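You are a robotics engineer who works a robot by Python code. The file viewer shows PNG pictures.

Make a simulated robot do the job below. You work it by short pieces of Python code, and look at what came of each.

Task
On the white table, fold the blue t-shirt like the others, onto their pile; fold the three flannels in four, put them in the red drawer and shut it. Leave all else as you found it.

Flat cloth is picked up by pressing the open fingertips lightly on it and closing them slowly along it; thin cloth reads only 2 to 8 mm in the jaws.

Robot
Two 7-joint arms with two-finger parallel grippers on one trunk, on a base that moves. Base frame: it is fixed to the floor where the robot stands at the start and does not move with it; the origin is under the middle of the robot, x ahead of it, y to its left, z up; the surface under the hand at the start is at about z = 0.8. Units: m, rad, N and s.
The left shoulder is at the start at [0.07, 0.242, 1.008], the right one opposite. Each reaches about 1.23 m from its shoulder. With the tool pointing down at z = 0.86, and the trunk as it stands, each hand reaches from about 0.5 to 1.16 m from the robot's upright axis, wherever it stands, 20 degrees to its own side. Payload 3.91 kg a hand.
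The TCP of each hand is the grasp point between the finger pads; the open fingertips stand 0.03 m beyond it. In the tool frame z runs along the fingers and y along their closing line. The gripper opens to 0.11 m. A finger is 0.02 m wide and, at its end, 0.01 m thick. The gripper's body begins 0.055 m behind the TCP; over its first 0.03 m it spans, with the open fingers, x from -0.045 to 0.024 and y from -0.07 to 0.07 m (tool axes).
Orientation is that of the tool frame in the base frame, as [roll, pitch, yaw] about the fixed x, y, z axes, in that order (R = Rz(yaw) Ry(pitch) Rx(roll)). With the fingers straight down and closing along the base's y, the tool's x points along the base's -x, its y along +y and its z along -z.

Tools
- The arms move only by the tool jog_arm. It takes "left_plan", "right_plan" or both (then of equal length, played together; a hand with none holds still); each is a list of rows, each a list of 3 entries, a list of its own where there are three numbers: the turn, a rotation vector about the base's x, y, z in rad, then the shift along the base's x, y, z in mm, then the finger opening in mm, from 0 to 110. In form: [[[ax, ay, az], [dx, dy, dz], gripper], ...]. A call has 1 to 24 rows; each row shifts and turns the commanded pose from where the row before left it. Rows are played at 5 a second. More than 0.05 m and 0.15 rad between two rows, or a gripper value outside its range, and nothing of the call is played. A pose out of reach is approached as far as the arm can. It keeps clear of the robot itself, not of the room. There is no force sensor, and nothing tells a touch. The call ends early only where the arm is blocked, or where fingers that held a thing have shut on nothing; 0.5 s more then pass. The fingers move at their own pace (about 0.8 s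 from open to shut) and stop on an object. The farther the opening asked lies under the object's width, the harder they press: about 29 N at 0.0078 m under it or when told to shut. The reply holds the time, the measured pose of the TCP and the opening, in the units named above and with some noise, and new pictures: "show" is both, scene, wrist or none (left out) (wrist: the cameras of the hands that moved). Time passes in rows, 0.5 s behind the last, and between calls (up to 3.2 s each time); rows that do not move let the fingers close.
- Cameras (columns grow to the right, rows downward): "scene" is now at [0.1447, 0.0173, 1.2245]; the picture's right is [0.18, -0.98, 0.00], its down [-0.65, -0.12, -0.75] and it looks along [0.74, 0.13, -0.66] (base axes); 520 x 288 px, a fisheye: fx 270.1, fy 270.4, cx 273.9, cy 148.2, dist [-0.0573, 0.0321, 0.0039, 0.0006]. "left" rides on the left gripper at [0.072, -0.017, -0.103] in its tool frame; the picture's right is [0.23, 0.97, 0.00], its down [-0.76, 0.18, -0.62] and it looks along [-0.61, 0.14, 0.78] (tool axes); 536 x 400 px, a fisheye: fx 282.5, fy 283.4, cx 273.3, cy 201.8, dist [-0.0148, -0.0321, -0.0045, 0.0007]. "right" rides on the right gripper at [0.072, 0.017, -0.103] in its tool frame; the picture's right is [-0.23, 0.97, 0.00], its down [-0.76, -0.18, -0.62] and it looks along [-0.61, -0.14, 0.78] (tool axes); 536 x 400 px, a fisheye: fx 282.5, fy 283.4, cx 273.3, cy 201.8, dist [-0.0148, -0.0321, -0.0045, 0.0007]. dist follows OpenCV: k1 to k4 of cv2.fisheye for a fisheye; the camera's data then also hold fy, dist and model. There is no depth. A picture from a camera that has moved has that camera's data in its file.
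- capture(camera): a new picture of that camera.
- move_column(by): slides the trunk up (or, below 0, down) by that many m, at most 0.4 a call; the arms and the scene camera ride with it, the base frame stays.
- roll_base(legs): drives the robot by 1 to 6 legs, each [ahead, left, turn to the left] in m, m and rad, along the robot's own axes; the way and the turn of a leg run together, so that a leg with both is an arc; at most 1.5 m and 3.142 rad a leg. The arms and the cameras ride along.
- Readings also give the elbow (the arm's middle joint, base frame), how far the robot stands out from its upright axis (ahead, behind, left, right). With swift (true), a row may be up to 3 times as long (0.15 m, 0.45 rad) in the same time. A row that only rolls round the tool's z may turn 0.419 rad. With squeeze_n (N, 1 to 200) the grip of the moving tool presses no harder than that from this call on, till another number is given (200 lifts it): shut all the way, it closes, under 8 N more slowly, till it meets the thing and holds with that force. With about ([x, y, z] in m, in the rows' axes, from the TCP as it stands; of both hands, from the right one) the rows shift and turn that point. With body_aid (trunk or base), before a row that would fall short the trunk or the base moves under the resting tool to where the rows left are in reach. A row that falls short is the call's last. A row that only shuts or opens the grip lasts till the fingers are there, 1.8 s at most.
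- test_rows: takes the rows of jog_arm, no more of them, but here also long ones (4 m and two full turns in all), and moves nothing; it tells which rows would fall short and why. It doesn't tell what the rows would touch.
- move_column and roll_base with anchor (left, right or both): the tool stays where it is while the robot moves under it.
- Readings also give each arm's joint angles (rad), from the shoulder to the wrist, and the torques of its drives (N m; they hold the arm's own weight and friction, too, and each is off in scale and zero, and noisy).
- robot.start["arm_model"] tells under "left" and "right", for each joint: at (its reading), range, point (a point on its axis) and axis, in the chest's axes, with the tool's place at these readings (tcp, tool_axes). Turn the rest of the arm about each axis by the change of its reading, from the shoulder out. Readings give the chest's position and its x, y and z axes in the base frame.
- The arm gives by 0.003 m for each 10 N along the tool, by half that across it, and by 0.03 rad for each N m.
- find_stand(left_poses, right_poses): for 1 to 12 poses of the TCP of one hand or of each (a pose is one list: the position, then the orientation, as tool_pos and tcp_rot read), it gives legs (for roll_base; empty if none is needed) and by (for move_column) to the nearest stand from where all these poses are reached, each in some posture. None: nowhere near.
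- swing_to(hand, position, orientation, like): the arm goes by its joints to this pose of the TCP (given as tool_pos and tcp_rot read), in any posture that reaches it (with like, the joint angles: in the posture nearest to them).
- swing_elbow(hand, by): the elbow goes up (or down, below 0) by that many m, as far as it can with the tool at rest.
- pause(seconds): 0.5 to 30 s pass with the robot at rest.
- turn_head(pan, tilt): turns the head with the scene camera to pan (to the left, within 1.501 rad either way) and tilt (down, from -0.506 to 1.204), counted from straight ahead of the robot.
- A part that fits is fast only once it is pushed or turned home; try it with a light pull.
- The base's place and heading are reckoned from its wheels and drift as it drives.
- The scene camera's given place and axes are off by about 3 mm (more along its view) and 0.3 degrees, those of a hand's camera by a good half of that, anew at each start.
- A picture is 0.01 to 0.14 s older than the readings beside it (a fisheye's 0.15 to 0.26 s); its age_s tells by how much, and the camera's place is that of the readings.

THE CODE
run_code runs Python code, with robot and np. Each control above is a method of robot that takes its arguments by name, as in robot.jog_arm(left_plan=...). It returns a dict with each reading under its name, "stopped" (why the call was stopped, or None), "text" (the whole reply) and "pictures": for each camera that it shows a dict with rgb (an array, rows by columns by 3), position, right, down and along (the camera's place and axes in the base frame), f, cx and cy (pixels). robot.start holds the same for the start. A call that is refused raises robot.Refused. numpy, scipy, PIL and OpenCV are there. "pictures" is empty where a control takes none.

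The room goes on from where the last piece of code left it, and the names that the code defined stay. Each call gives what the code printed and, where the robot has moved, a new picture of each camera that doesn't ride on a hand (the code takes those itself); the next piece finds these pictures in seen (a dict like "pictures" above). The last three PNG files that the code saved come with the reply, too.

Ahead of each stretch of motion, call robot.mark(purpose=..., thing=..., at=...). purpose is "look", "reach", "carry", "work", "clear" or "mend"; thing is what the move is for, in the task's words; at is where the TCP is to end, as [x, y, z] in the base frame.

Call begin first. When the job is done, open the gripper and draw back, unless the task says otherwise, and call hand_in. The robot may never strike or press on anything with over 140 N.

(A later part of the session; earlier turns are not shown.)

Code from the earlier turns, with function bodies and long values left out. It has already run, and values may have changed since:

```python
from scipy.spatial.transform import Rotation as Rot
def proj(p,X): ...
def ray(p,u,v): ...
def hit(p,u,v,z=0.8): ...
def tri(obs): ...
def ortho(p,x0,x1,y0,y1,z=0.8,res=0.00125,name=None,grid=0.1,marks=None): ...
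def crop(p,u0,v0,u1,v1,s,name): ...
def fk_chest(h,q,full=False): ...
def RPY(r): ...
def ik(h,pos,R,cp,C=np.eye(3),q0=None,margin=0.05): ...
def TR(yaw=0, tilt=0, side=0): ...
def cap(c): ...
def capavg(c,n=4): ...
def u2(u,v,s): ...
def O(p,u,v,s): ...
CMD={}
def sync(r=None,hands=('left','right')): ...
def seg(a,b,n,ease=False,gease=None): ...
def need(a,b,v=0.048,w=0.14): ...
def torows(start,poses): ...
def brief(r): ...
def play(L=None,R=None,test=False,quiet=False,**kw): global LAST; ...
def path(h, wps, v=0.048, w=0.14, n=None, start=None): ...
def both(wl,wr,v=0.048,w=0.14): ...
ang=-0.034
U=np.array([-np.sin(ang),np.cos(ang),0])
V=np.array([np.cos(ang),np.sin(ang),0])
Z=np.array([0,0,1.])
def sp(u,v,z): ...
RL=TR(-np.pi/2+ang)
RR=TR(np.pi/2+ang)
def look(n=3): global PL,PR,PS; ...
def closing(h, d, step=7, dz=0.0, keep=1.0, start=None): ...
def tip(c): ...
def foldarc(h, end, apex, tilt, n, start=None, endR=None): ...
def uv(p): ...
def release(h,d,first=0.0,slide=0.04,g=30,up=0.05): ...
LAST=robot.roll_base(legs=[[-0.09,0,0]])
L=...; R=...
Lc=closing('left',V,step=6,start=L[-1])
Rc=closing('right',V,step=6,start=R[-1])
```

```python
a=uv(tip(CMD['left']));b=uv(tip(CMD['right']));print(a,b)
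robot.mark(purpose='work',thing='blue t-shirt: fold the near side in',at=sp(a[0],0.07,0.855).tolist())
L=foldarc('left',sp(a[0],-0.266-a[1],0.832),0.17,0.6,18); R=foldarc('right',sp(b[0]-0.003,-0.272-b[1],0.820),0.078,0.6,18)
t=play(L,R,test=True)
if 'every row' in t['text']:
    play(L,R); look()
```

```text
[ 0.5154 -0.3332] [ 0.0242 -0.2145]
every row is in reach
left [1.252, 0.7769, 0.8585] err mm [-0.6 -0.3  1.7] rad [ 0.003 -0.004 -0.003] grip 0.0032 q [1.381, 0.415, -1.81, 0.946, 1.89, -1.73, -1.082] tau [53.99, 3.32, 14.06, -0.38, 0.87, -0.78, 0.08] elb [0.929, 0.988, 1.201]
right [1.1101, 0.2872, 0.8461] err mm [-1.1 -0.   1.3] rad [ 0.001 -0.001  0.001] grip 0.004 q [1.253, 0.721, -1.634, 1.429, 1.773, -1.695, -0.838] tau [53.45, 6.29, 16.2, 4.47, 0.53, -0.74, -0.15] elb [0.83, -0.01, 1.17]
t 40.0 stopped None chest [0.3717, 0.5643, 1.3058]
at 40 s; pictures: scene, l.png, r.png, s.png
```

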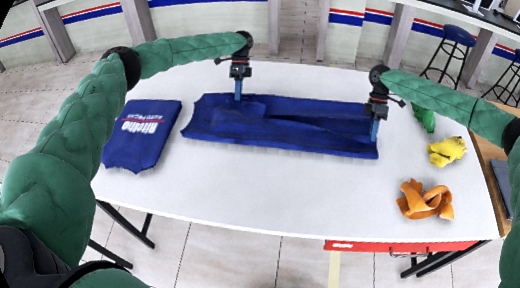

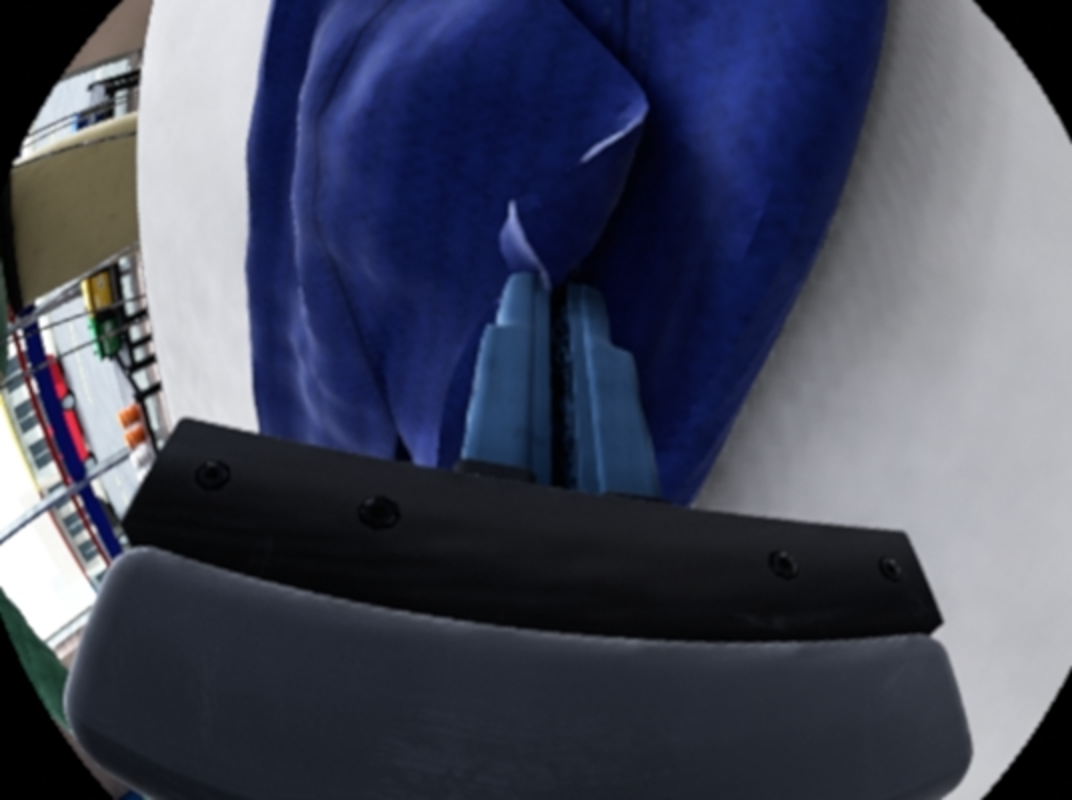

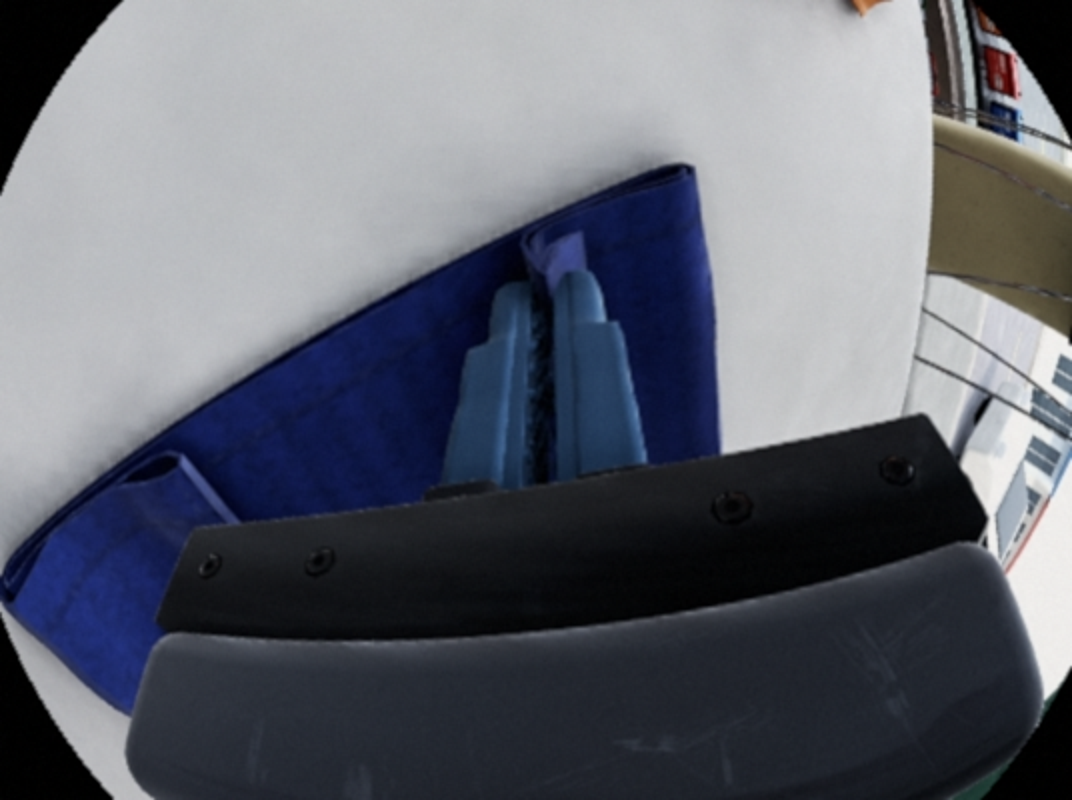

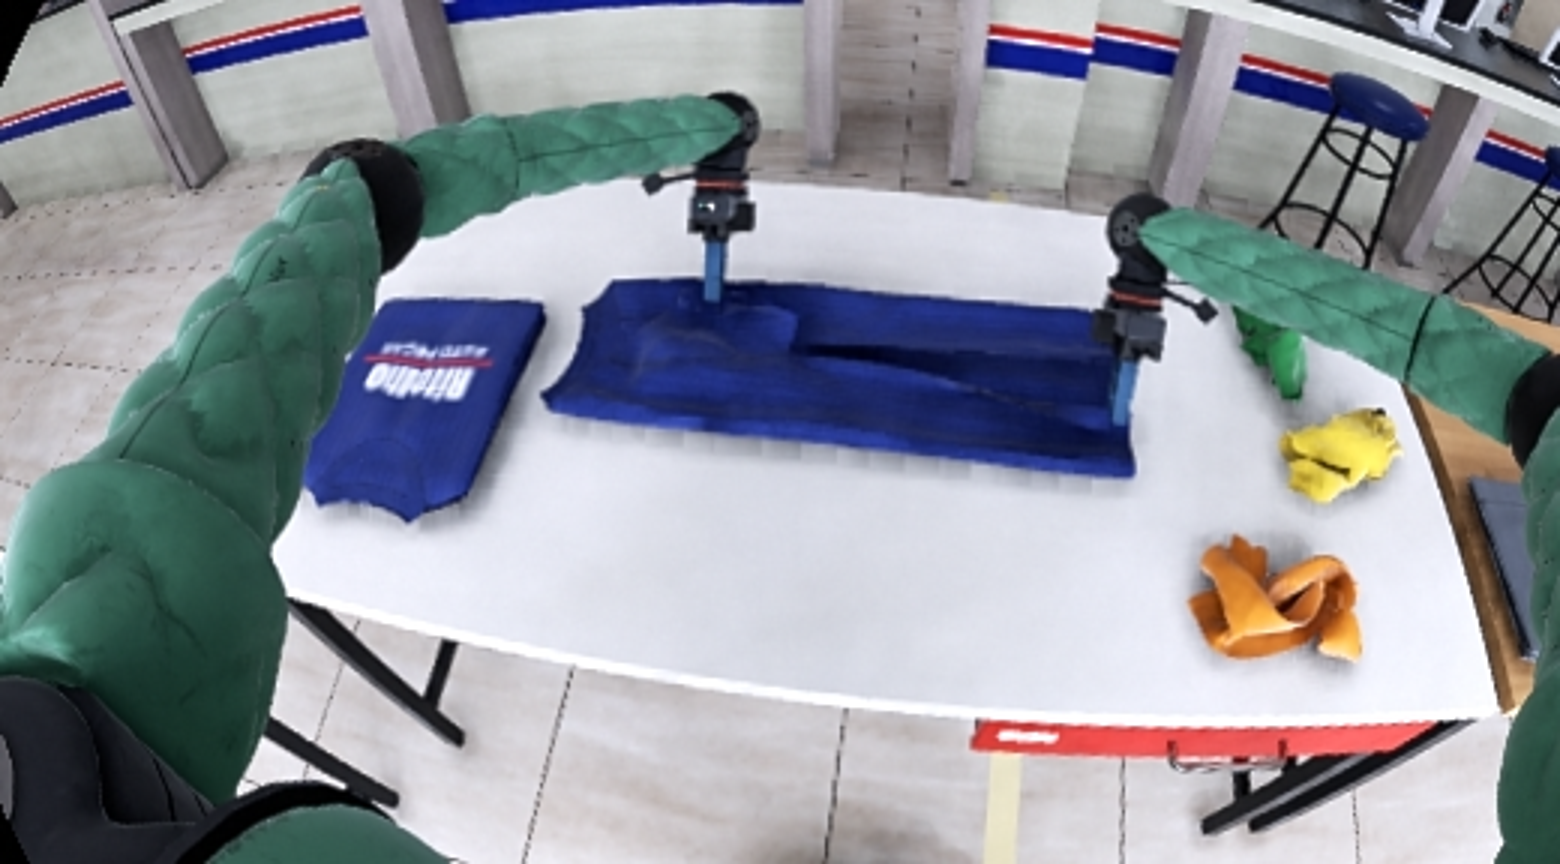

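```python
ortho(PS,0.9,1.42,0.2,1.05,z=0.808,res=0.0008,grid=0.05,name='s.png')
for u,v in [(545,408),(700,425),(900,452),(1133,475)]: print('near',uv(hit(PS,*u2(u,v,3),0.803)))
for u,v in [(612,281),(760,281),(900,295),(1090,311)]: print('far',uv(hit(PS,*u2(u,v,3),0.812)))
print('r',uv(hit(PR,*u2(695,168,2),0.806)),uv(hit(PR,*u2(720,450,2),0.806)),uv(hit(PR,*u2(0,590,2),0.806)))
print('l far',[uv(hit(PL,*u2(u,v,2),0.808)) for u,v in [(888,10),(840,200),(770,360),(695,500)]])
print('l near',[uv(hit(PL,*u2(u,v,2),0.81)) for u,v in [(272,5),(247,150),(247,280),(258,420)]])
```

```text
near [ 0.6912 -0.1036]
near [ 0.4947 -0.107 ]
near [ 0.2674 -0.1175]
near [-0.0018 -0.1176]
far [0.6717 0.1195]
far [0.4683 0.1362]
far [0.2833 0.1311]
far [0.0277 0.142 ]
r [ 0.0062 -0.135 ] [ 0.1441 -0.1372] [0.0078 0.1381]
l far [array([0.6246, 0.1193]), array([0.5701, 0.123 ]), array([0.5213, 0.1239]), array([0.4644, 0.1244])]
l near [array([ 0.5885, -0.1319]), array([ 0.5078, -0.1408]), array([ 0.4292, -0.1405]), array([ 0.3198, -0.1429])]
at 40 s; pictures: s.png
```

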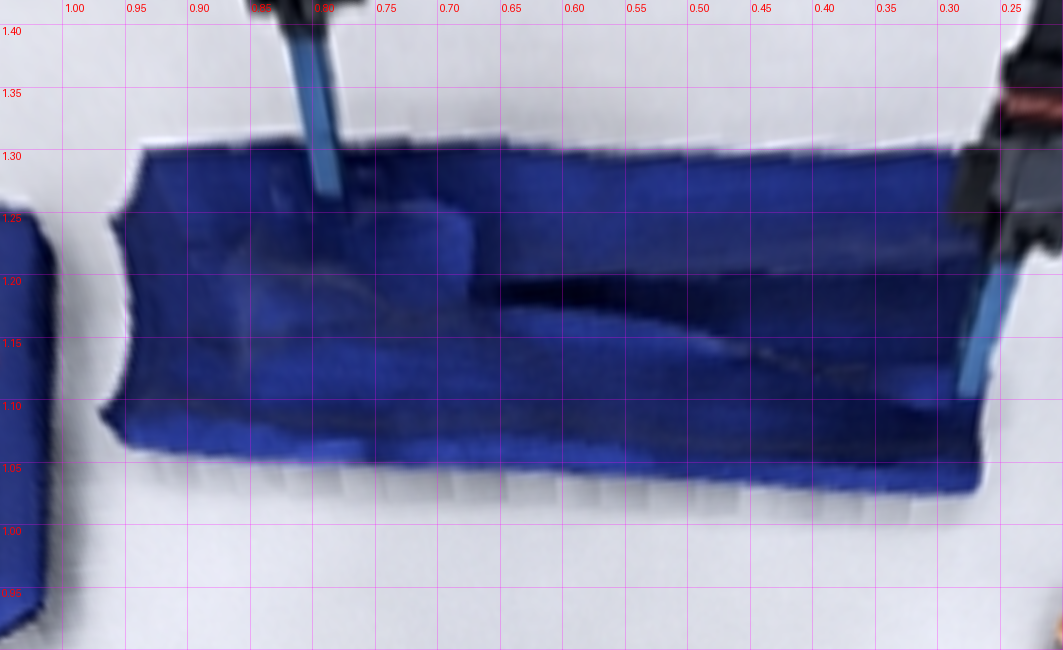

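```python
RL0=TR(ang); RR0=TR(np.pi+ang)
def longtest(wl,wr):
    a={}
    if wl is not None: a['left_plan']=torows(CMD['left'],[[np.array(w[0],float),w[1],w[2]] for w in wl])
    if wr is not None: a['right_plan']=torows(CMD['right'],[[np.array(w[0],float),w[1],w[2]] for w in wr])
    r=robot.test_rows(**a); print(r['text']); return r
Rt=Rot.from_rotvec(V*0.6).as_matrix()
print((Rt@RL0)[:,2])
wl=[[CMD['left'][0]+Z*0.06,CMD['left'][1],40],[sp(0.67,-0.095,0.9),RL0,40],[sp(0.67,-0.095,0.83),RL0,40],[sp(0.34,-0.095,1.1),RL0,40],[sp(0.02,-0.095,0.86),Rt@RL0,40],[sp(0.02,-0.095,0.83),RL0,40],[sp(0.3,-0.095,1.24),RL0,40]]
wr=[[CMD['right'][0]+Z*0.06,CMD['right'][1],40],[sp(0.66,0.10,0.9),RR0,40],[sp(0.66,0.1,0.83),RR0,40],[sp(0.34,0.1,1.1),RR0,40],[sp(0.02,0.1,0.86),Rt@RR0,40],[sp(0.02,0.1,0.83),RR0,40],[sp(0.3,0.1,1.24),RR0,40]]
longtest(wl,wr)
def segdist(a0,a1,b0,b1):
    s=np.linspace(0,1,25)[:,None]; A=a0+(a1-a0)*s; B_=b0+(b1-b0)*s
    return np.linalg.norm(A[:,None]-B_[None],axis=-1).min()
def armpts(h,pose,cp,C,q0):
    q,e,er=ik(h,pose[0],pose[1],cp,C,q0); T,A,pts=fk_chest(h,q,True)
    return q,e,[C@p+cp for p in (pts[1],pts[3],pts[5],T)]
for bx,by,hd in [(0.357,0.568,0),(0.36,0.45,0.3),(0.38,0.4,0.5)]:
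    C=Rot.from_euler('z',hd).as_matrix(); cp=np.array([bx,by,1.307])+C@[0.0125,0,0]
    ql=LAST['left_joint angles'];qr=LAST['right_joint angles']; print(bx,by,hd)
    for a,b in zip(wl[1:],wr[1:]):
        ql,el,A=armpts('left',a,cp,C,ql);qr,er,B_=armpts('right',b,cp,C,qr)
        d=min(segdist(A[i],A[i+1],B_[j],B_[j+1]) for i in range(3) for j in range(3))
        print('  ',round(el,3),round(er,3),'clear',round(d,3),ql.round(2),qr.round(2))
```

```text
[ 0.01919415  0.56431614 -0.82533561]
right hand would fall short: row 2, 3, 4 (row 2: joint 2 at its end (1 is at the shoulder); short by 0.042 m and 0.105 rad; another posture of the arm reaches the last pose; with body_aid the robot looks for a place from which the rows are in reach)
0.357 0.568 0
   0.0 0.017 clear 0.153 [ 1.32  1.05 -1.68  1.82  1.37 -1.29  0.77] [ 1.3  -0.35 -1.57  0.51  1.37 -1.33 -2.23]
   0.0 0.025 clear 0.151 [ 1.25  1.01 -1.71  1.76  1.32 -1.21  0.77] [ 1.22 -0.35 -1.57  0.48  1.31 -1.23 -2.25]
   0.0 0.0 clear 0.159 [ 1.55  0.59 -1.59  1.89  1.55 -1.54  1.27] [ 1.48  0.29 -1.48  1.28  1.48 -1.62 -2.12]
   0.0 0.0 clear 0.088 [ 1.35 -0.26 -1.91  1.08  1.39 -1.81  1.36] [ 1.01  0.75 -1.21  1.27  1.77 -1.17 -2.79]
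   0.0 0.0 clear 0.118 [ 1.25 -0.02 -1.73  1.33  1.3  -1.35  1.37] [ 1.16  0.67 -1.45  1.31  1.3  -1.36 -2.46]
   0.0 0.0 clear 0.156 [ 1.64  0.51 -1.44  1.84  1.68 -1.72  1.31] [ 1.57  0.33 -1.34  1.3   1.51 -1.8  -2.14]
0.36 0.45 0.3
   0.0 0.006 clear 0.144 [ 1.37  0.76 -1.71  1.57  1.43 -1.3   0.5 ] [ 1.34 -0.35 -1.72  0.14  1.61 -1.33 -2.31]
   0.0 0.015 clear 0.145 [ 1.3   0.73 -1.73  1.5   1.39 -1.23  0.49] [ 1.27 -0.34 -1.71  0.14  1.56 -1.23 -2.3 ]
   0.0 0.0 clear 0.177 [ 1.58  0.41 -1.62  1.77  1.58 -1.52  1.03] [ 1.61  0.52 -1.68  1.4   1.62 -1.5  -1.93]
   0.0 0.0 clear 0.139 [ 1.24 -0.35 -1.81  1.14  1.14 -1.9   1.21] [ 1.14  1.09 -1.53  1.53  1.93 -0.85 -2.63]
   0.0 0.0 clear 0.157 [ 1.11 -0.13 -1.61  1.34  1.13 -1.49  1.17] [ 1.3   0.95 -1.73  1.52  1.42 -1.19 -2.19]
   0.0 0.0 clear 0.175 [ 1.49  0.3  -1.25  1.73  1.55 -1.87  1.08] [ 1.72  0.58 -1.58  1.43  1.69 -1.66 -1.95]
0.38 0.4 0.5
   0.0 0.0 clear 0.173 [ 1.4   0.55 -1.73  1.43  1.46 -1.31  0.37] [ 1.37 -0.02 -1.69  0.54  1.57 -1.35 -2.04]
   0.0 0.0 clear 0.161 [ 1.33  0.52 -1.76  1.36  1.43 -1.24  0.35] [ 1.29 -0.13 -1.69  0.29  1.57 -1.29 -2.17]
   0.0 0.0 clear 0.186 [ 1.59  0.26 -1.64  1.71  1.59 -1.5   0.91] [ 1.58  0.74 -1.64  1.54  1.59 -1.52 -1.8 ]
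   0.018 0.0 clear 0.188 [ 1.06 -0.35 -1.66  1.29  0.82 -1.96  1.08] [ 1.15  1.32 -1.64  1.69  1.95 -0.7  -2.54]
   0.0 0.0 clear 0.171 [ 0.92 -0.24 -1.48  1.34  0.91 -1.65  0.99] [ 1.29  1.17 -1.77  1.68  1.4  -1.14 -2.05]
   0.0 0.0 clear 0.185 [ 1.42  0.13 -1.17  1.68  1.46 -1.96  0.96] [ 1.74  0.79 -1.6   1.57  1.69 -1.67 -1.83]
at 40 s; pictures: scene
```

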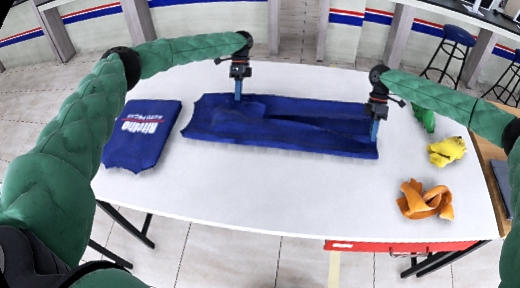

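```python
res=[]
for bx in [0.44,0.5]:
  for by in [0.35,0.45,0.55]:
    for hd in [0.15,0.3,0.45]:
        C=Rot.from_euler('z',hd).as_matrix(); cp=np.array([bx,by,1.307])+C@[0.0125,0,0]
        ql=LAST['left_joint angles'];qr=LAST['right_joint angles']; o=[]
        for a,b in zip(wl[1:],wr[1:]):
            ql,el,A=armpts('left',a,cp,C,ql);qr,er,B_=armpts('right',b,cp,C,qr)
            d=min(segdist(A[i],A[i+1],B_[j],B_[j+1]) for i in range(3) for j in range(3))
            o.append([max(el,er),d,ql[1],qr[1],ql[3],qr[3],ql[5]])
        o=np.array(o); print(bx,by,hd,'err',o[:,0].max().round(3),'clr',o[:,1].min().round(3),'q2',o[:,2:4].min(0).round(2),'q4',o[:,4:6].min().round(2),o[:,4:6].max().round(2),'q6',o[:,6].min().round(2))
```

```text
0.44 0.35 0.15 err 0.06 clr 0.157 q2 [-0.   -0.35] q4 0.59 2.08 q6 -1.8
0.44 0.35 0.3 err 0.026 clr 0.165 q2 [-0.16 -0.35] q4 0.35 1.99 q6 -1.79
0.44 0.35 0.45 err 0.003 clr 0.161 q2 [-0.33 -0.32] q4 0.14 1.9 q6 -1.77
0.44 0.45 0.15 err 0.013 clr 0.142 q2 [-0.18 -0.35] q4 0.49 2.06 q6 -1.82
0.44 0.45 0.3 err 0.0 clr 0.155 q2 [-0.34 -0.17] q4 0.61 1.97 q6 -1.82
0.44 0.45 0.45 err 0.018 clr 0.174 q2 [-0.35  0.09] q4 0.85 1.88 q6 -1.96
0.44 0.55 0.15 err 0.0 clr 0.13 q2 [-0.35 -0.13] q4 0.81 2.01 q6 -1.88
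0.44 0.55 0.3 err 0.028 clr 0.158 q2 [-0.35  0.09] q4 1.0 1.92 q6 -1.96
0.44 0.55 0.45 err 0.069 clr 0.181 q2 [-0.35  0.31] q4 1.15 1.84 q6 -1.96
0.5 0.35 0.15 err 0.044 clr 0.167 q2 [ 0.01 -0.35] q4 0.67 2.22 q6 -1.83
0.5 0.35 0.3 err 0.009 clr 0.174 q2 [-0.14 -0.35] q4 0.44 2.13 q6 -1.83
0.5 0.35 0.45 err 0.0 clr 0.181 q2 [-0.29 -0.13] q4 0.64 2.04 q6 -1.82
0.5 0.45 0.15 err 0.0 clr 0.159 q2 [-0.17 -0.32] q4 0.65 2.2 q6 -1.85
0.5 0.45 0.3 err 0.0 clr 0.165 q2 [-0.32 -0.09] q4 0.87 2.11 q6 -1.86
0.5 0.45 0.45 err 0.013 clr 0.182 q2 [-0.35  0.14] q4 1.05 2.03 q6 -1.96
0.5 0.55 0.15 err 0.0 clr 0.142 q2 [-0.34 -0.07] q4 1.03 2.14 q6 -1.88
0.5 0.55 0.3 err 0.022 clr 0.167 q2 [-0.35  0.14] q4 1.18 2.06 q6 -1.96
0.5 0.55 0.45 err 0.054 clr 0.172 q2 [-0.35  0.34] q4 1.31 1.98 q6 -1.96
at 40 s; pictures: none, as the robot has not moved
```

```python
def basepose(r=None):
    r=r or LAST; x,y,_=r['robot x, y, heading']; ax=np.array(r['chest axes'][0])
    return np.array([x,y,r['robot x, y, heading'][2]])
def leg_to(goal):
    b=basepose(); d=np.array(goal[:2])-b[:2]; dth=goal[2]-b[2]
    c,s=np.cos(b[2]),np.sin(b[2]); loc=np.array([c*d[0]+s*d[1],-s*d[0]+c*d[1]])
    if abs(dth)>1e-6:
        M=np.array([[np.sin(dth),-(1-np.cos(dth))],[1-np.cos(dth),np.sin(dth)]])/dth; loc=np.linalg.solve(M,loc)
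    return [float(loc[0]),float(loc[1]),float(dth)]
def before(goal,pose):
    # pose now that rides to `pose` when the base goes to goal
    b=basepose(); Rz=Rot.from_euler('z',b[2]-goal[2]).as_matrix()
    return [Rz@(np.array(pose[0])-[goal[0],goal[1],0])+[b[0],b[1],0],Rz@pose[1],pose[2]]
def drive(goal,**kw):
    global LAST
    off={h:(np.array(LAST[h+'_tool_pos'])-CMD[h][0]) for h in CMD}
    LAST=robot.roll_base(legs=[leg_to(goal)],**kw); print('base',LAST['robot x, y, heading'],LAST['stopped']); sync(LAST)
    for h in CMD: CMD[h][0]=CMD[h][0]-np.clip(off[h],-0.002,0.002)
    brief(LAST)
G=[0.49,0.50,0.2]
L1=release('left',V,-0.010,slide=0.03); R1=release('right',V,0.0)
pl=before(G,[sp(0.655,-0.092,0.915),RL0,40]); pr=before(G,[sp(0.65,0.098,0.915),RR0,40])
wl=[[L1[-1][0]+Z*0.06,L1[-1][1],40],[(L1[-1][0]+pl[0])/2*[1,1,0]+Z*0.95,TR(-0.9),40],pl]
wr=[[R1[-1][0]+V*0.03+Z*0.06,R1[-1][1],40],[(R1[-1][0]+pr[0])/2*[1,1,0]+Z*0.95+V*0.03,TR(2.3),40],pr]
L2=path('left',wl,start=L1[-1],n=15);R2=path('right',wr,start=R1[-1],n=18)
L2=L2+[L2[-1]]*3
print(max(np.linalg.norm(x[1]) for x in torows(CMD['right'],R1+R2)),max(np.linalg.norm(x[0]) for x in torows(CMD['right'],R1+R2)),max(np.linalg.norm(x[0]) for x in torows(CMD['left'],L1+L2)))
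t=play(L1+L2,R1+R2,test=True)
```

```text
39.081884550261904 0.11931384663985986 0.12954689845766282
every row is in reach
at 40 s; pictures: scene
```

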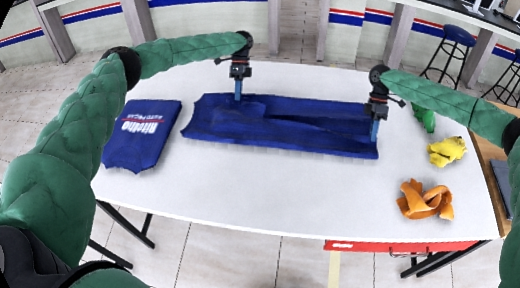

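```python
robot.mark(purpose='clear',thing='blue t-shirt',at=L1[-1][0].tolist())
play(L1+L2,R1+R2)
robot.mark(purpose='reach',thing='blue t-shirt: shoulders',at=sp(0.655,-0.092,0.83).tolist())
drive(G); look()
```

```text
left [1.0233, 0.8587, 0.9158] err mm [-0.6  0.6  0.8] rad [-0.003  0.001  0.001] grip 0.04 q [1.508, 1.018, -1.888, 2.023, 1.363, -1.25, 0.81] tau [34.43, 2.82, 17.03, 3.32, 0.69, -0.27, 0.05] elb [0.745, 1.246, 1.277]
right [1.2061, 0.8079, 0.9161] err mm [-0.9  0.6  1.1] rad [ 0.002 -0.    -0.004] grip 0.039 q [1.37, -0.031, -1.646, 1.093, 1.415, -1.408, -1.759] tau [61.42, -5.32, 15.49, 4.76, 0.07, -0.28, -0.13] elb [0.953, 0.372, 1.198]
t 46.0 stopped None chest [0.3703, 0.5712, 1.3074]
base [0.4887, 0.4953, 0.197] None
left [1.0822, 0.9194, 0.9158] err mm [-0.6  0.6  0.8] rad [0. 0. 0.] grip 0.04 q [1.508, 1.018, -1.888, 2.021, 1.363, -1.25, 0.81] tau [34.71, 4.33, 17.79, 3.91, 0.53, -0.36, 0.12] elb [0.73, 1.242, 1.277]
right [1.2713, 0.9074, 0.9154] err mm [-0.9  0.6  1.1] rad [0. 0. 0.] grip 0.039 q [1.37, -0.033, -1.646, 1.091, 1.415, -1.408, -1.759] tau [62.15, -2.65, 15.64, 4.15, 0.04, -0.16, -0.32] elb [1.112, 0.429, 1.198]
t 48.6 stopped None chest [0.5022, 0.5039, 1.3073]
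at 49 s; pictures: scene, l.png, r.png, s.png
```

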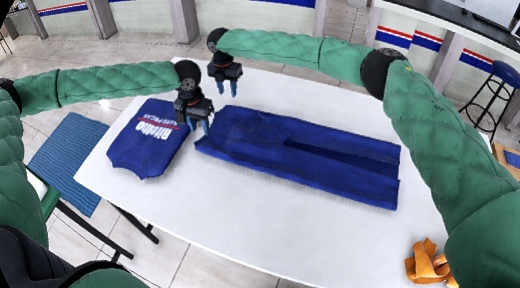

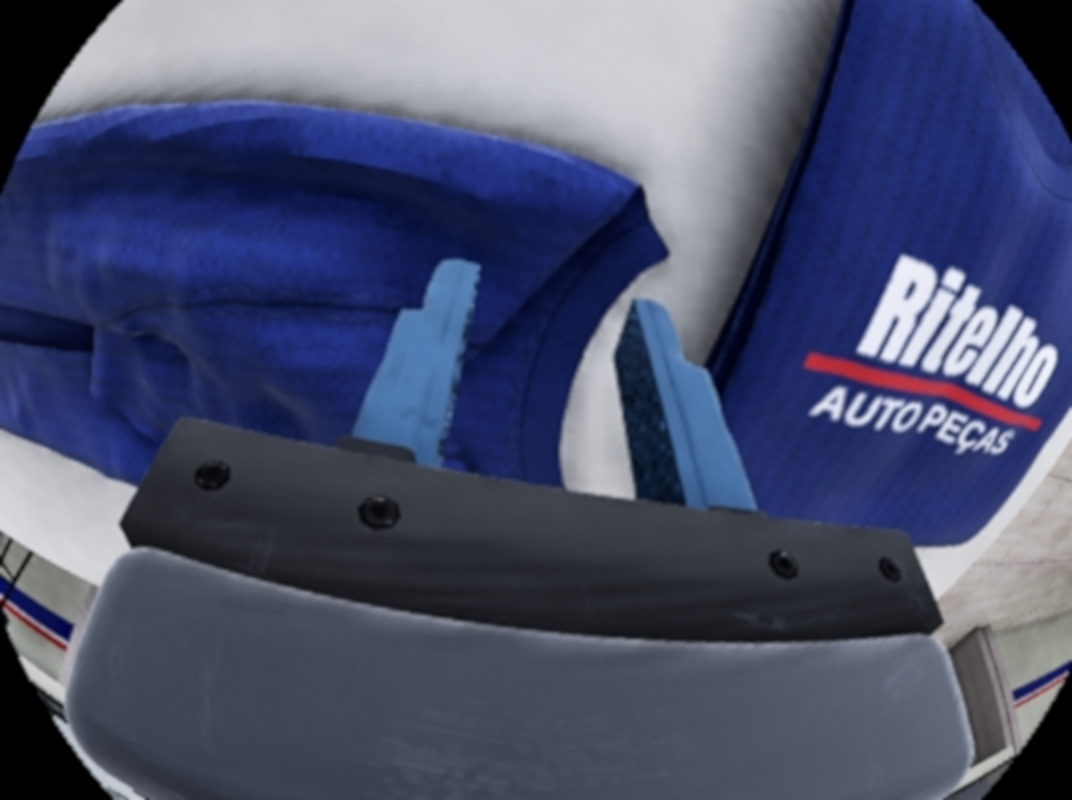

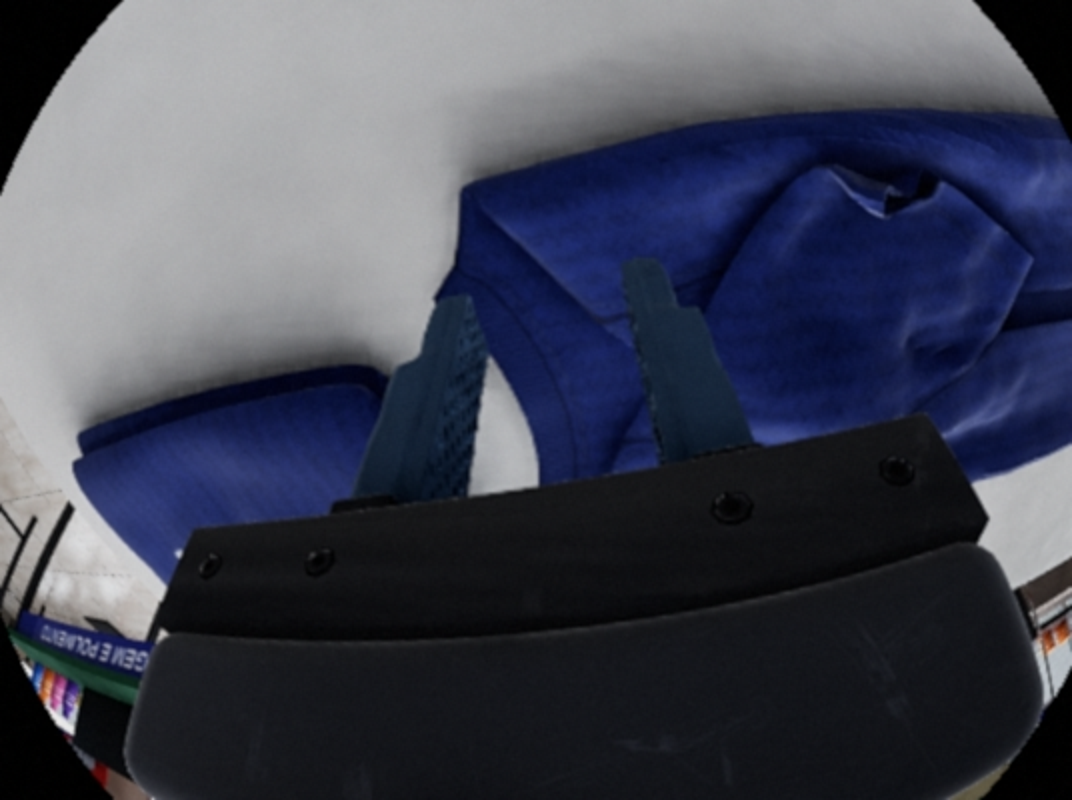

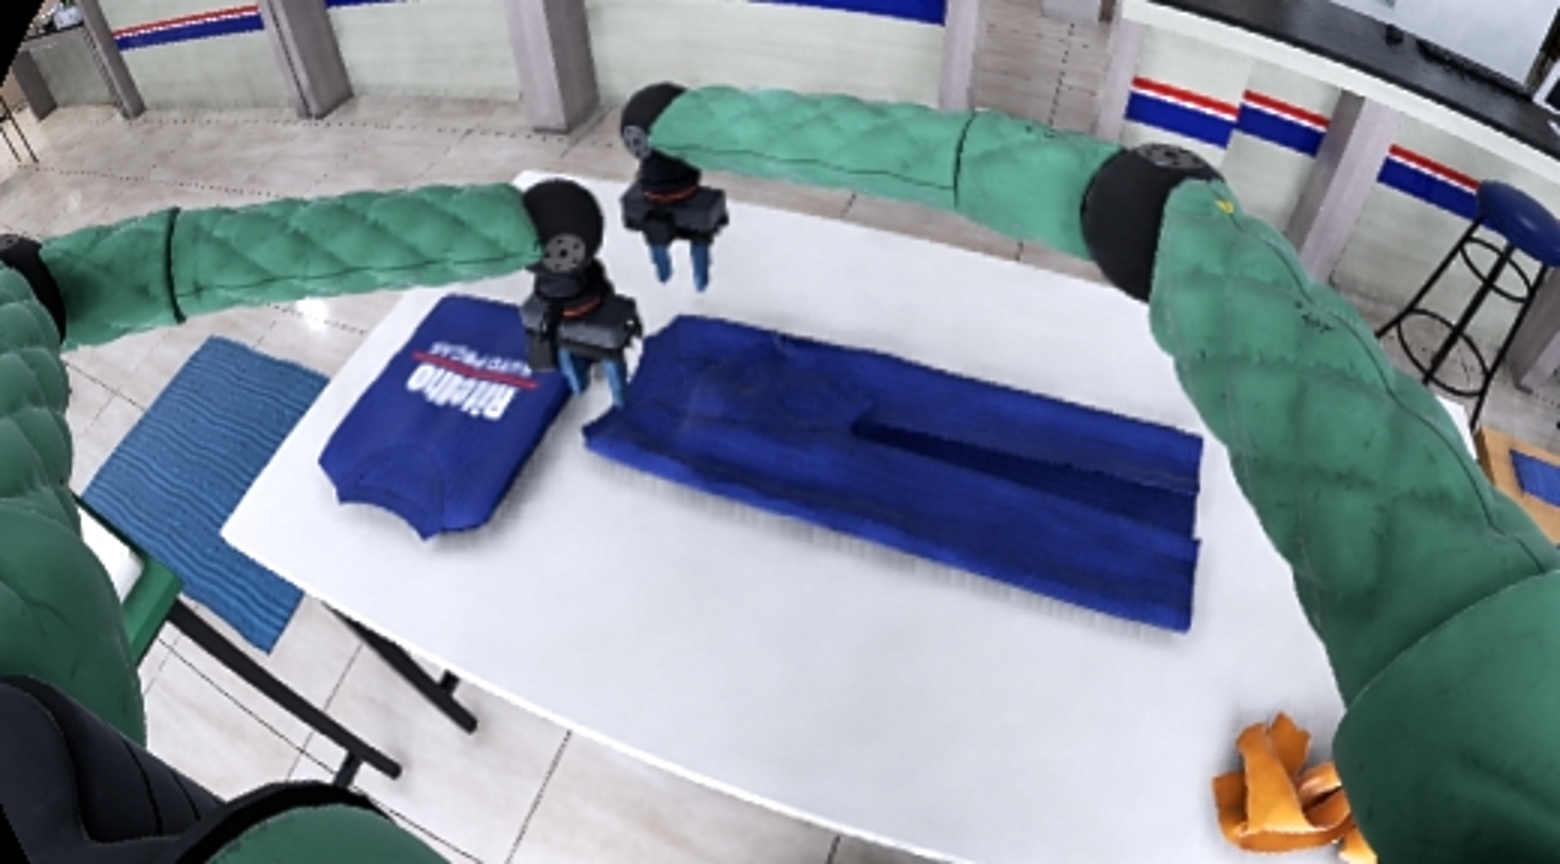

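```python
ortho(PS,0.85,1.42,0.2,1.35,z=0.808,res=0.0009,grid=0.05,name='s.png')
ortho(PL,0.99,1.25,0.78,1.04,z=0.805,res=0.0004,grid=0.02,name='l.png')
ortho(PR,1.1,1.36,0.76,1.02,z=0.805,res=0.0004,grid=0.02,name='r.png')
print('colN',tri([O(PL,670,256,2),O(PS,582,428,3)]))
print('shN',tri([O(PL,641,185,2),O(PS,586,446,3)]))
print('shF',tri([O(PR,462,188,2),O(PS,680,315,3)]))
```

```text
colN (array([1.09128219, 0.97154071, 0.80324475]), [array([-1.1,  0.6]), array([-0.3,  0.1])])
shN (array([1.06188522, 0.94861802, 0.81379182]), [array([-2. ,  1.1]), array([-0.5,  0.2])])
shF (array([1.2932493 , 0.9330867 , 0.81001292]), [array([ 1.9, -1.3]), array([-0.4, -0.1])])
at 49 s; pictures: s.png, l.png, r.png
```

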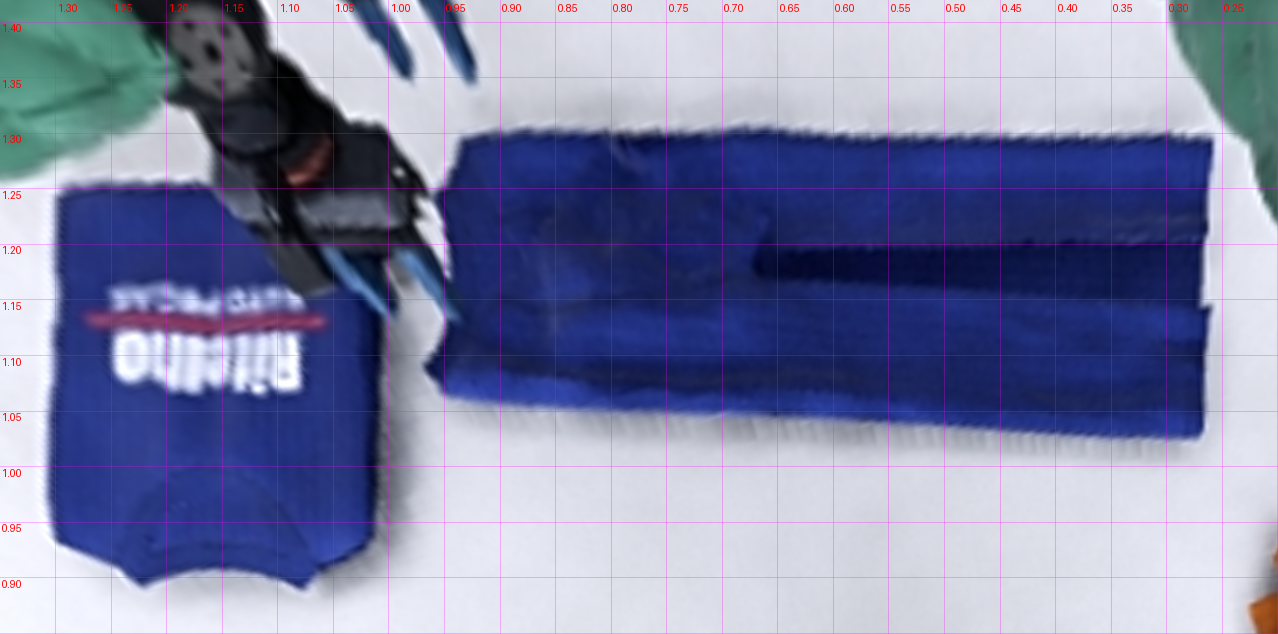

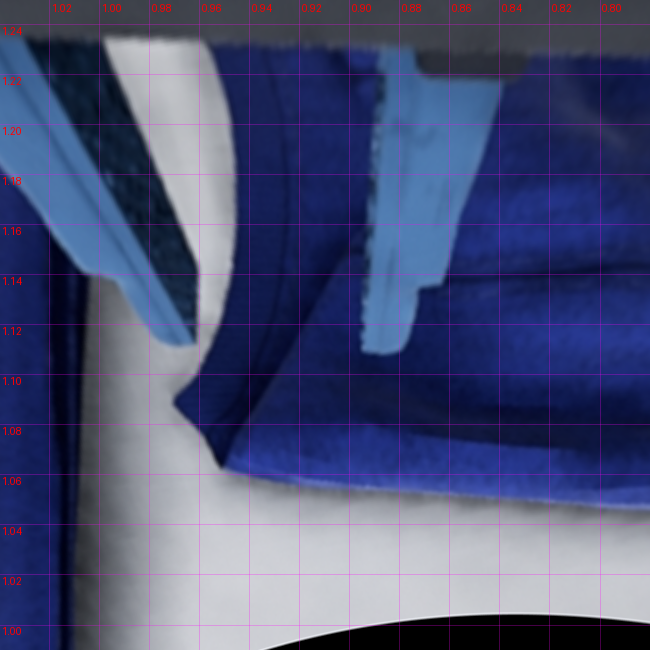

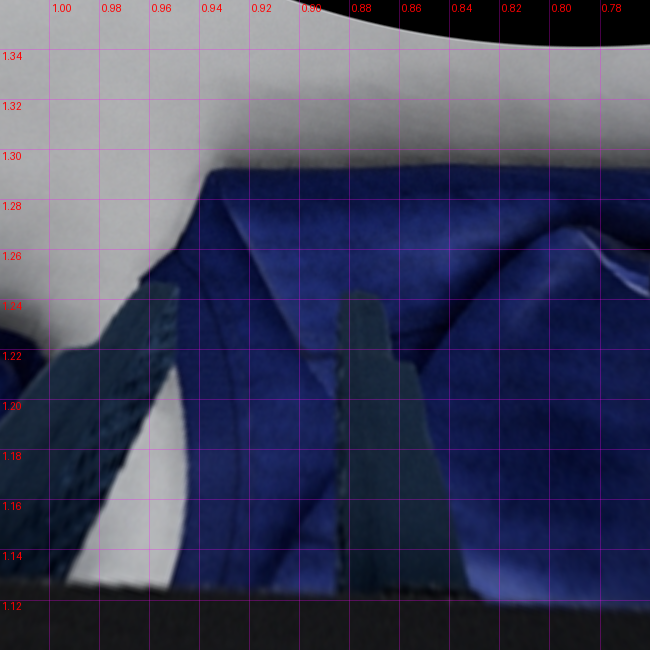

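```python
L,R=both([[[1.0785,0.930,0.85],RL0,44],[[1.0785,0.930,0.830],RL0,44]],[[[1.2765,0.9135,0.85],RR0,44],[[1.2765,0.9135,0.830],RR0,44]],v=0.02)
Lc=closing('left',-U,step=6,start=L[-1]); Rc=closing('right',-U,step=6,start=R[-1])
play(L+[L[-1]]+Lc,R+[R[-1]]+Rc); look()
```

```text
left [1.0773, 0.9106, 0.8342] err mm [-0.5  0.6  4.2] rad [ 0.002 -0.    -0.003] grip 0.0024 q [1.405, 0.967, -1.922, 1.958, 1.267, -1.164, 0.84] tau [29.6, 5.84, 13.03, 5.51, 0.93, -0.12, 0.15] elb [0.749, 1.229, 1.24]
right [1.2734, 0.8945, 0.8343] err mm [-2.4  1.   4.3] rad [-0.002 -0.005  0.004] grip 0.0032 q [1.292, -0.042, -1.689, 1.025, 1.37, -1.33, -1.805] tau [55.01, -3.61, 11.91, 2.66, -0.16, -0.38, -0.06] elb [1.101, 0.432, 1.155]
t 51.6 stopped None chest [0.5003, 0.5029, 1.3071]
at 52 s; pictures: scene, l.png, r.png, s.png
```

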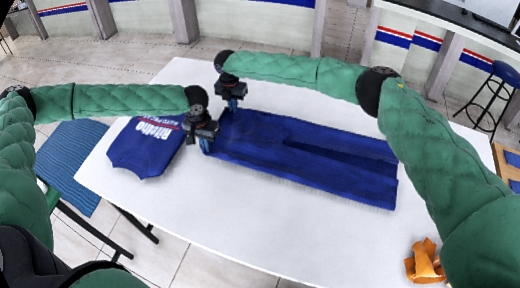

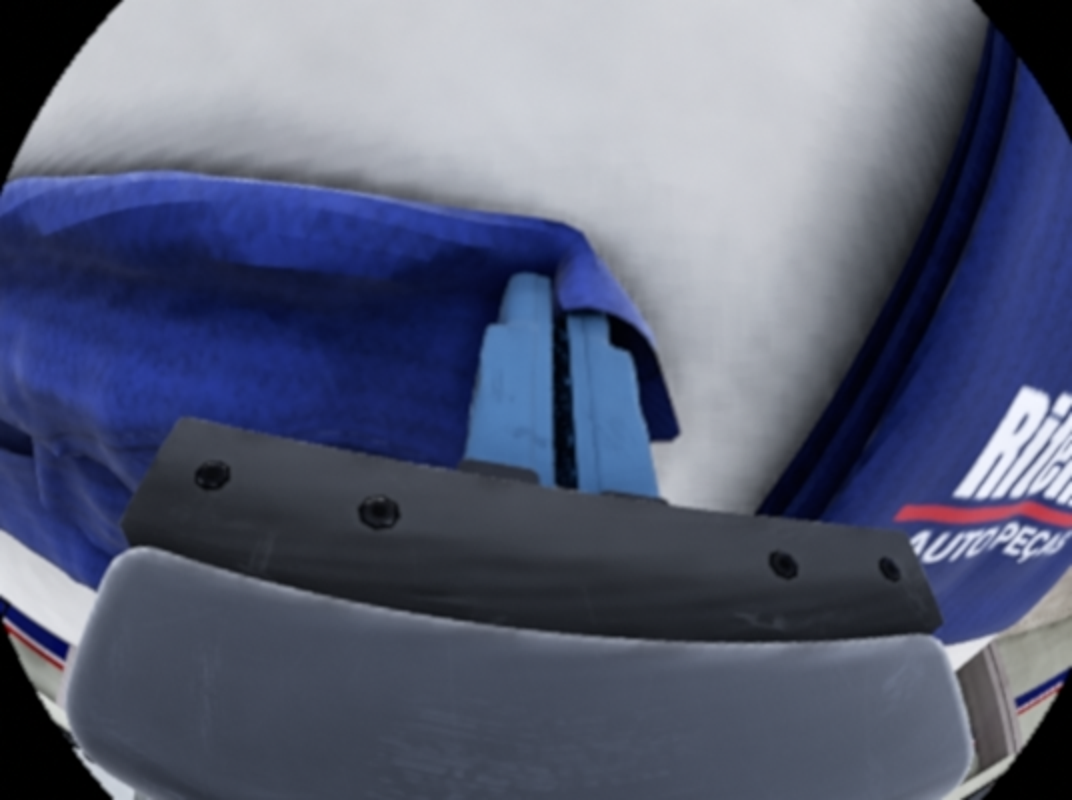

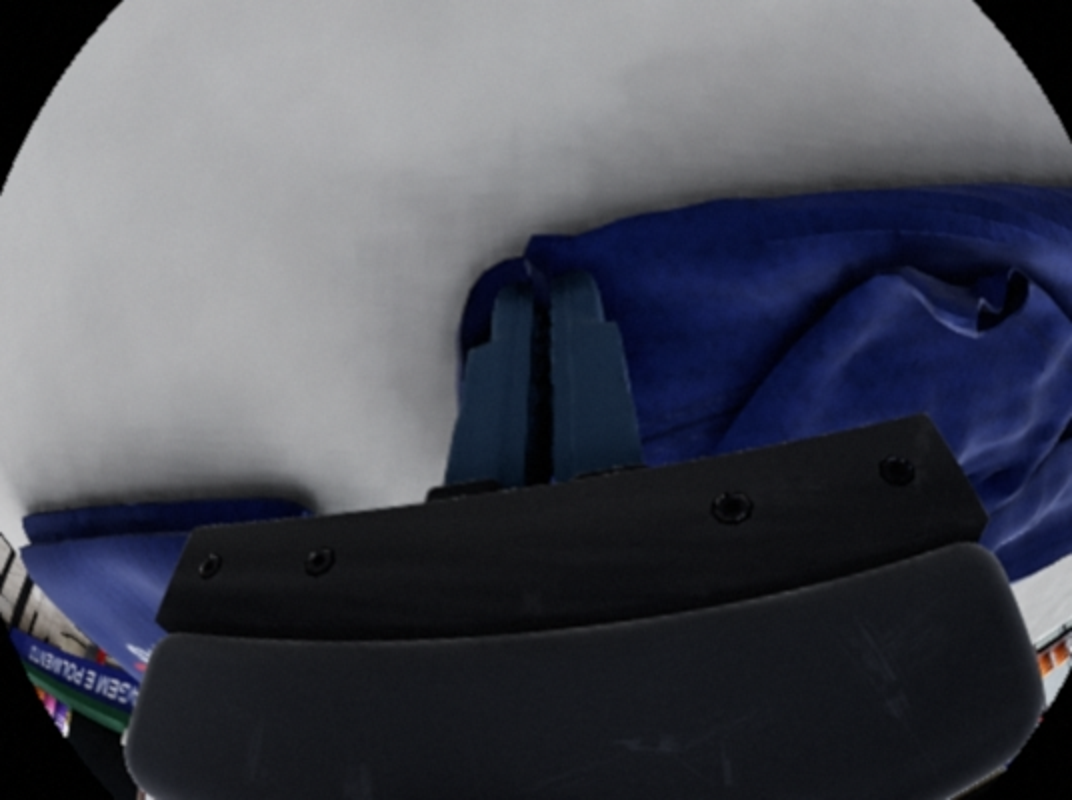

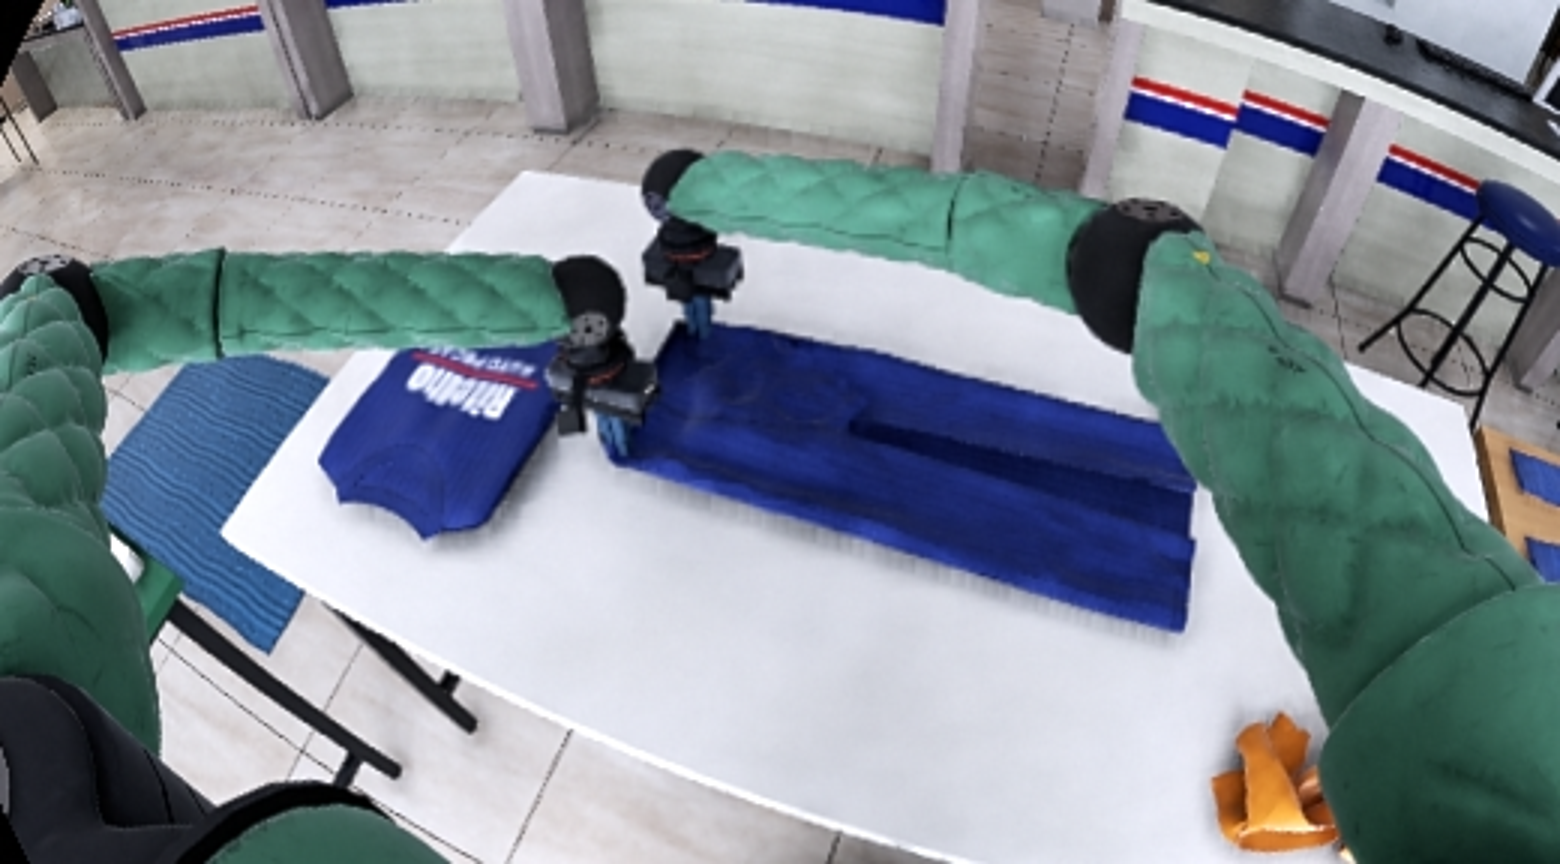

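```python
a=uv(tip(CMD['left']));b=uv(tip(CMD['right']));print(a,b)
robot.mark(purpose='work',thing='blue t-shirt: fold in half',at=sp(0.03,a[1],0.85).tolist())
L=foldarc('left',sp(0.686-a[0],a[1],0.828),0.255,0.55,24); R=foldarc('right',sp(0.686-b[0],b[1],0.828),0.25,0.55,24)
print(max(np.linalg.norm(x[1]) for x in torows(CMD['left'],L)))
t=play(L,R,test=True)
```

```text
[ 0.6422 -0.0951] [0.6324 0.1034]
41.178093690699185
every row is in reach
at 52 s; pictures: scene
```

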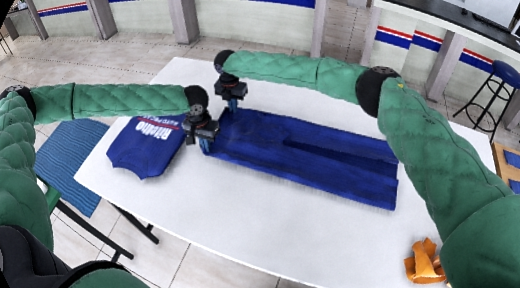

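```python
L=foldarc('left',sp(0.686-a[0],a[1],0.828),0.255,0.55,28); R=foldarc('right',sp(0.686-b[0],b[1],0.828),0.25,0.55,28)
play(L[:13],R[:13]); look()
```

```text
left [1.0683, 0.6371, 1.0937] err mm [-0.2 -0.   1.7] rad [ 0.001  0.005 -0.005] grip 0.0024 q [1.703, 0.506, -1.759, 2.136, 1.552, -1.655, 1.384] tau [41.06, 0.01, 18.68, 0.21, 0.61, -0.53, 0.18] elb [0.943, 1.069, 1.366]
right [1.2653, 0.6287, 1.0891] err mm [-1.5 -0.6  2. ] rad [ 0.001 -0.    -0.003] grip 0.0028 q [1.456, 0.592, -1.47, 1.777, 1.517, -1.372, -1.735] tau [54.43, 2.67, 18.12, 2.92, 0.16, -0.03, -0.09] elb [1.116, 0.097, 1.258]
t 55.4 stopped None chest [0.503, 0.498, 1.3068]
at 57 s; pictures: scene, l.png, r.png, s.png
```

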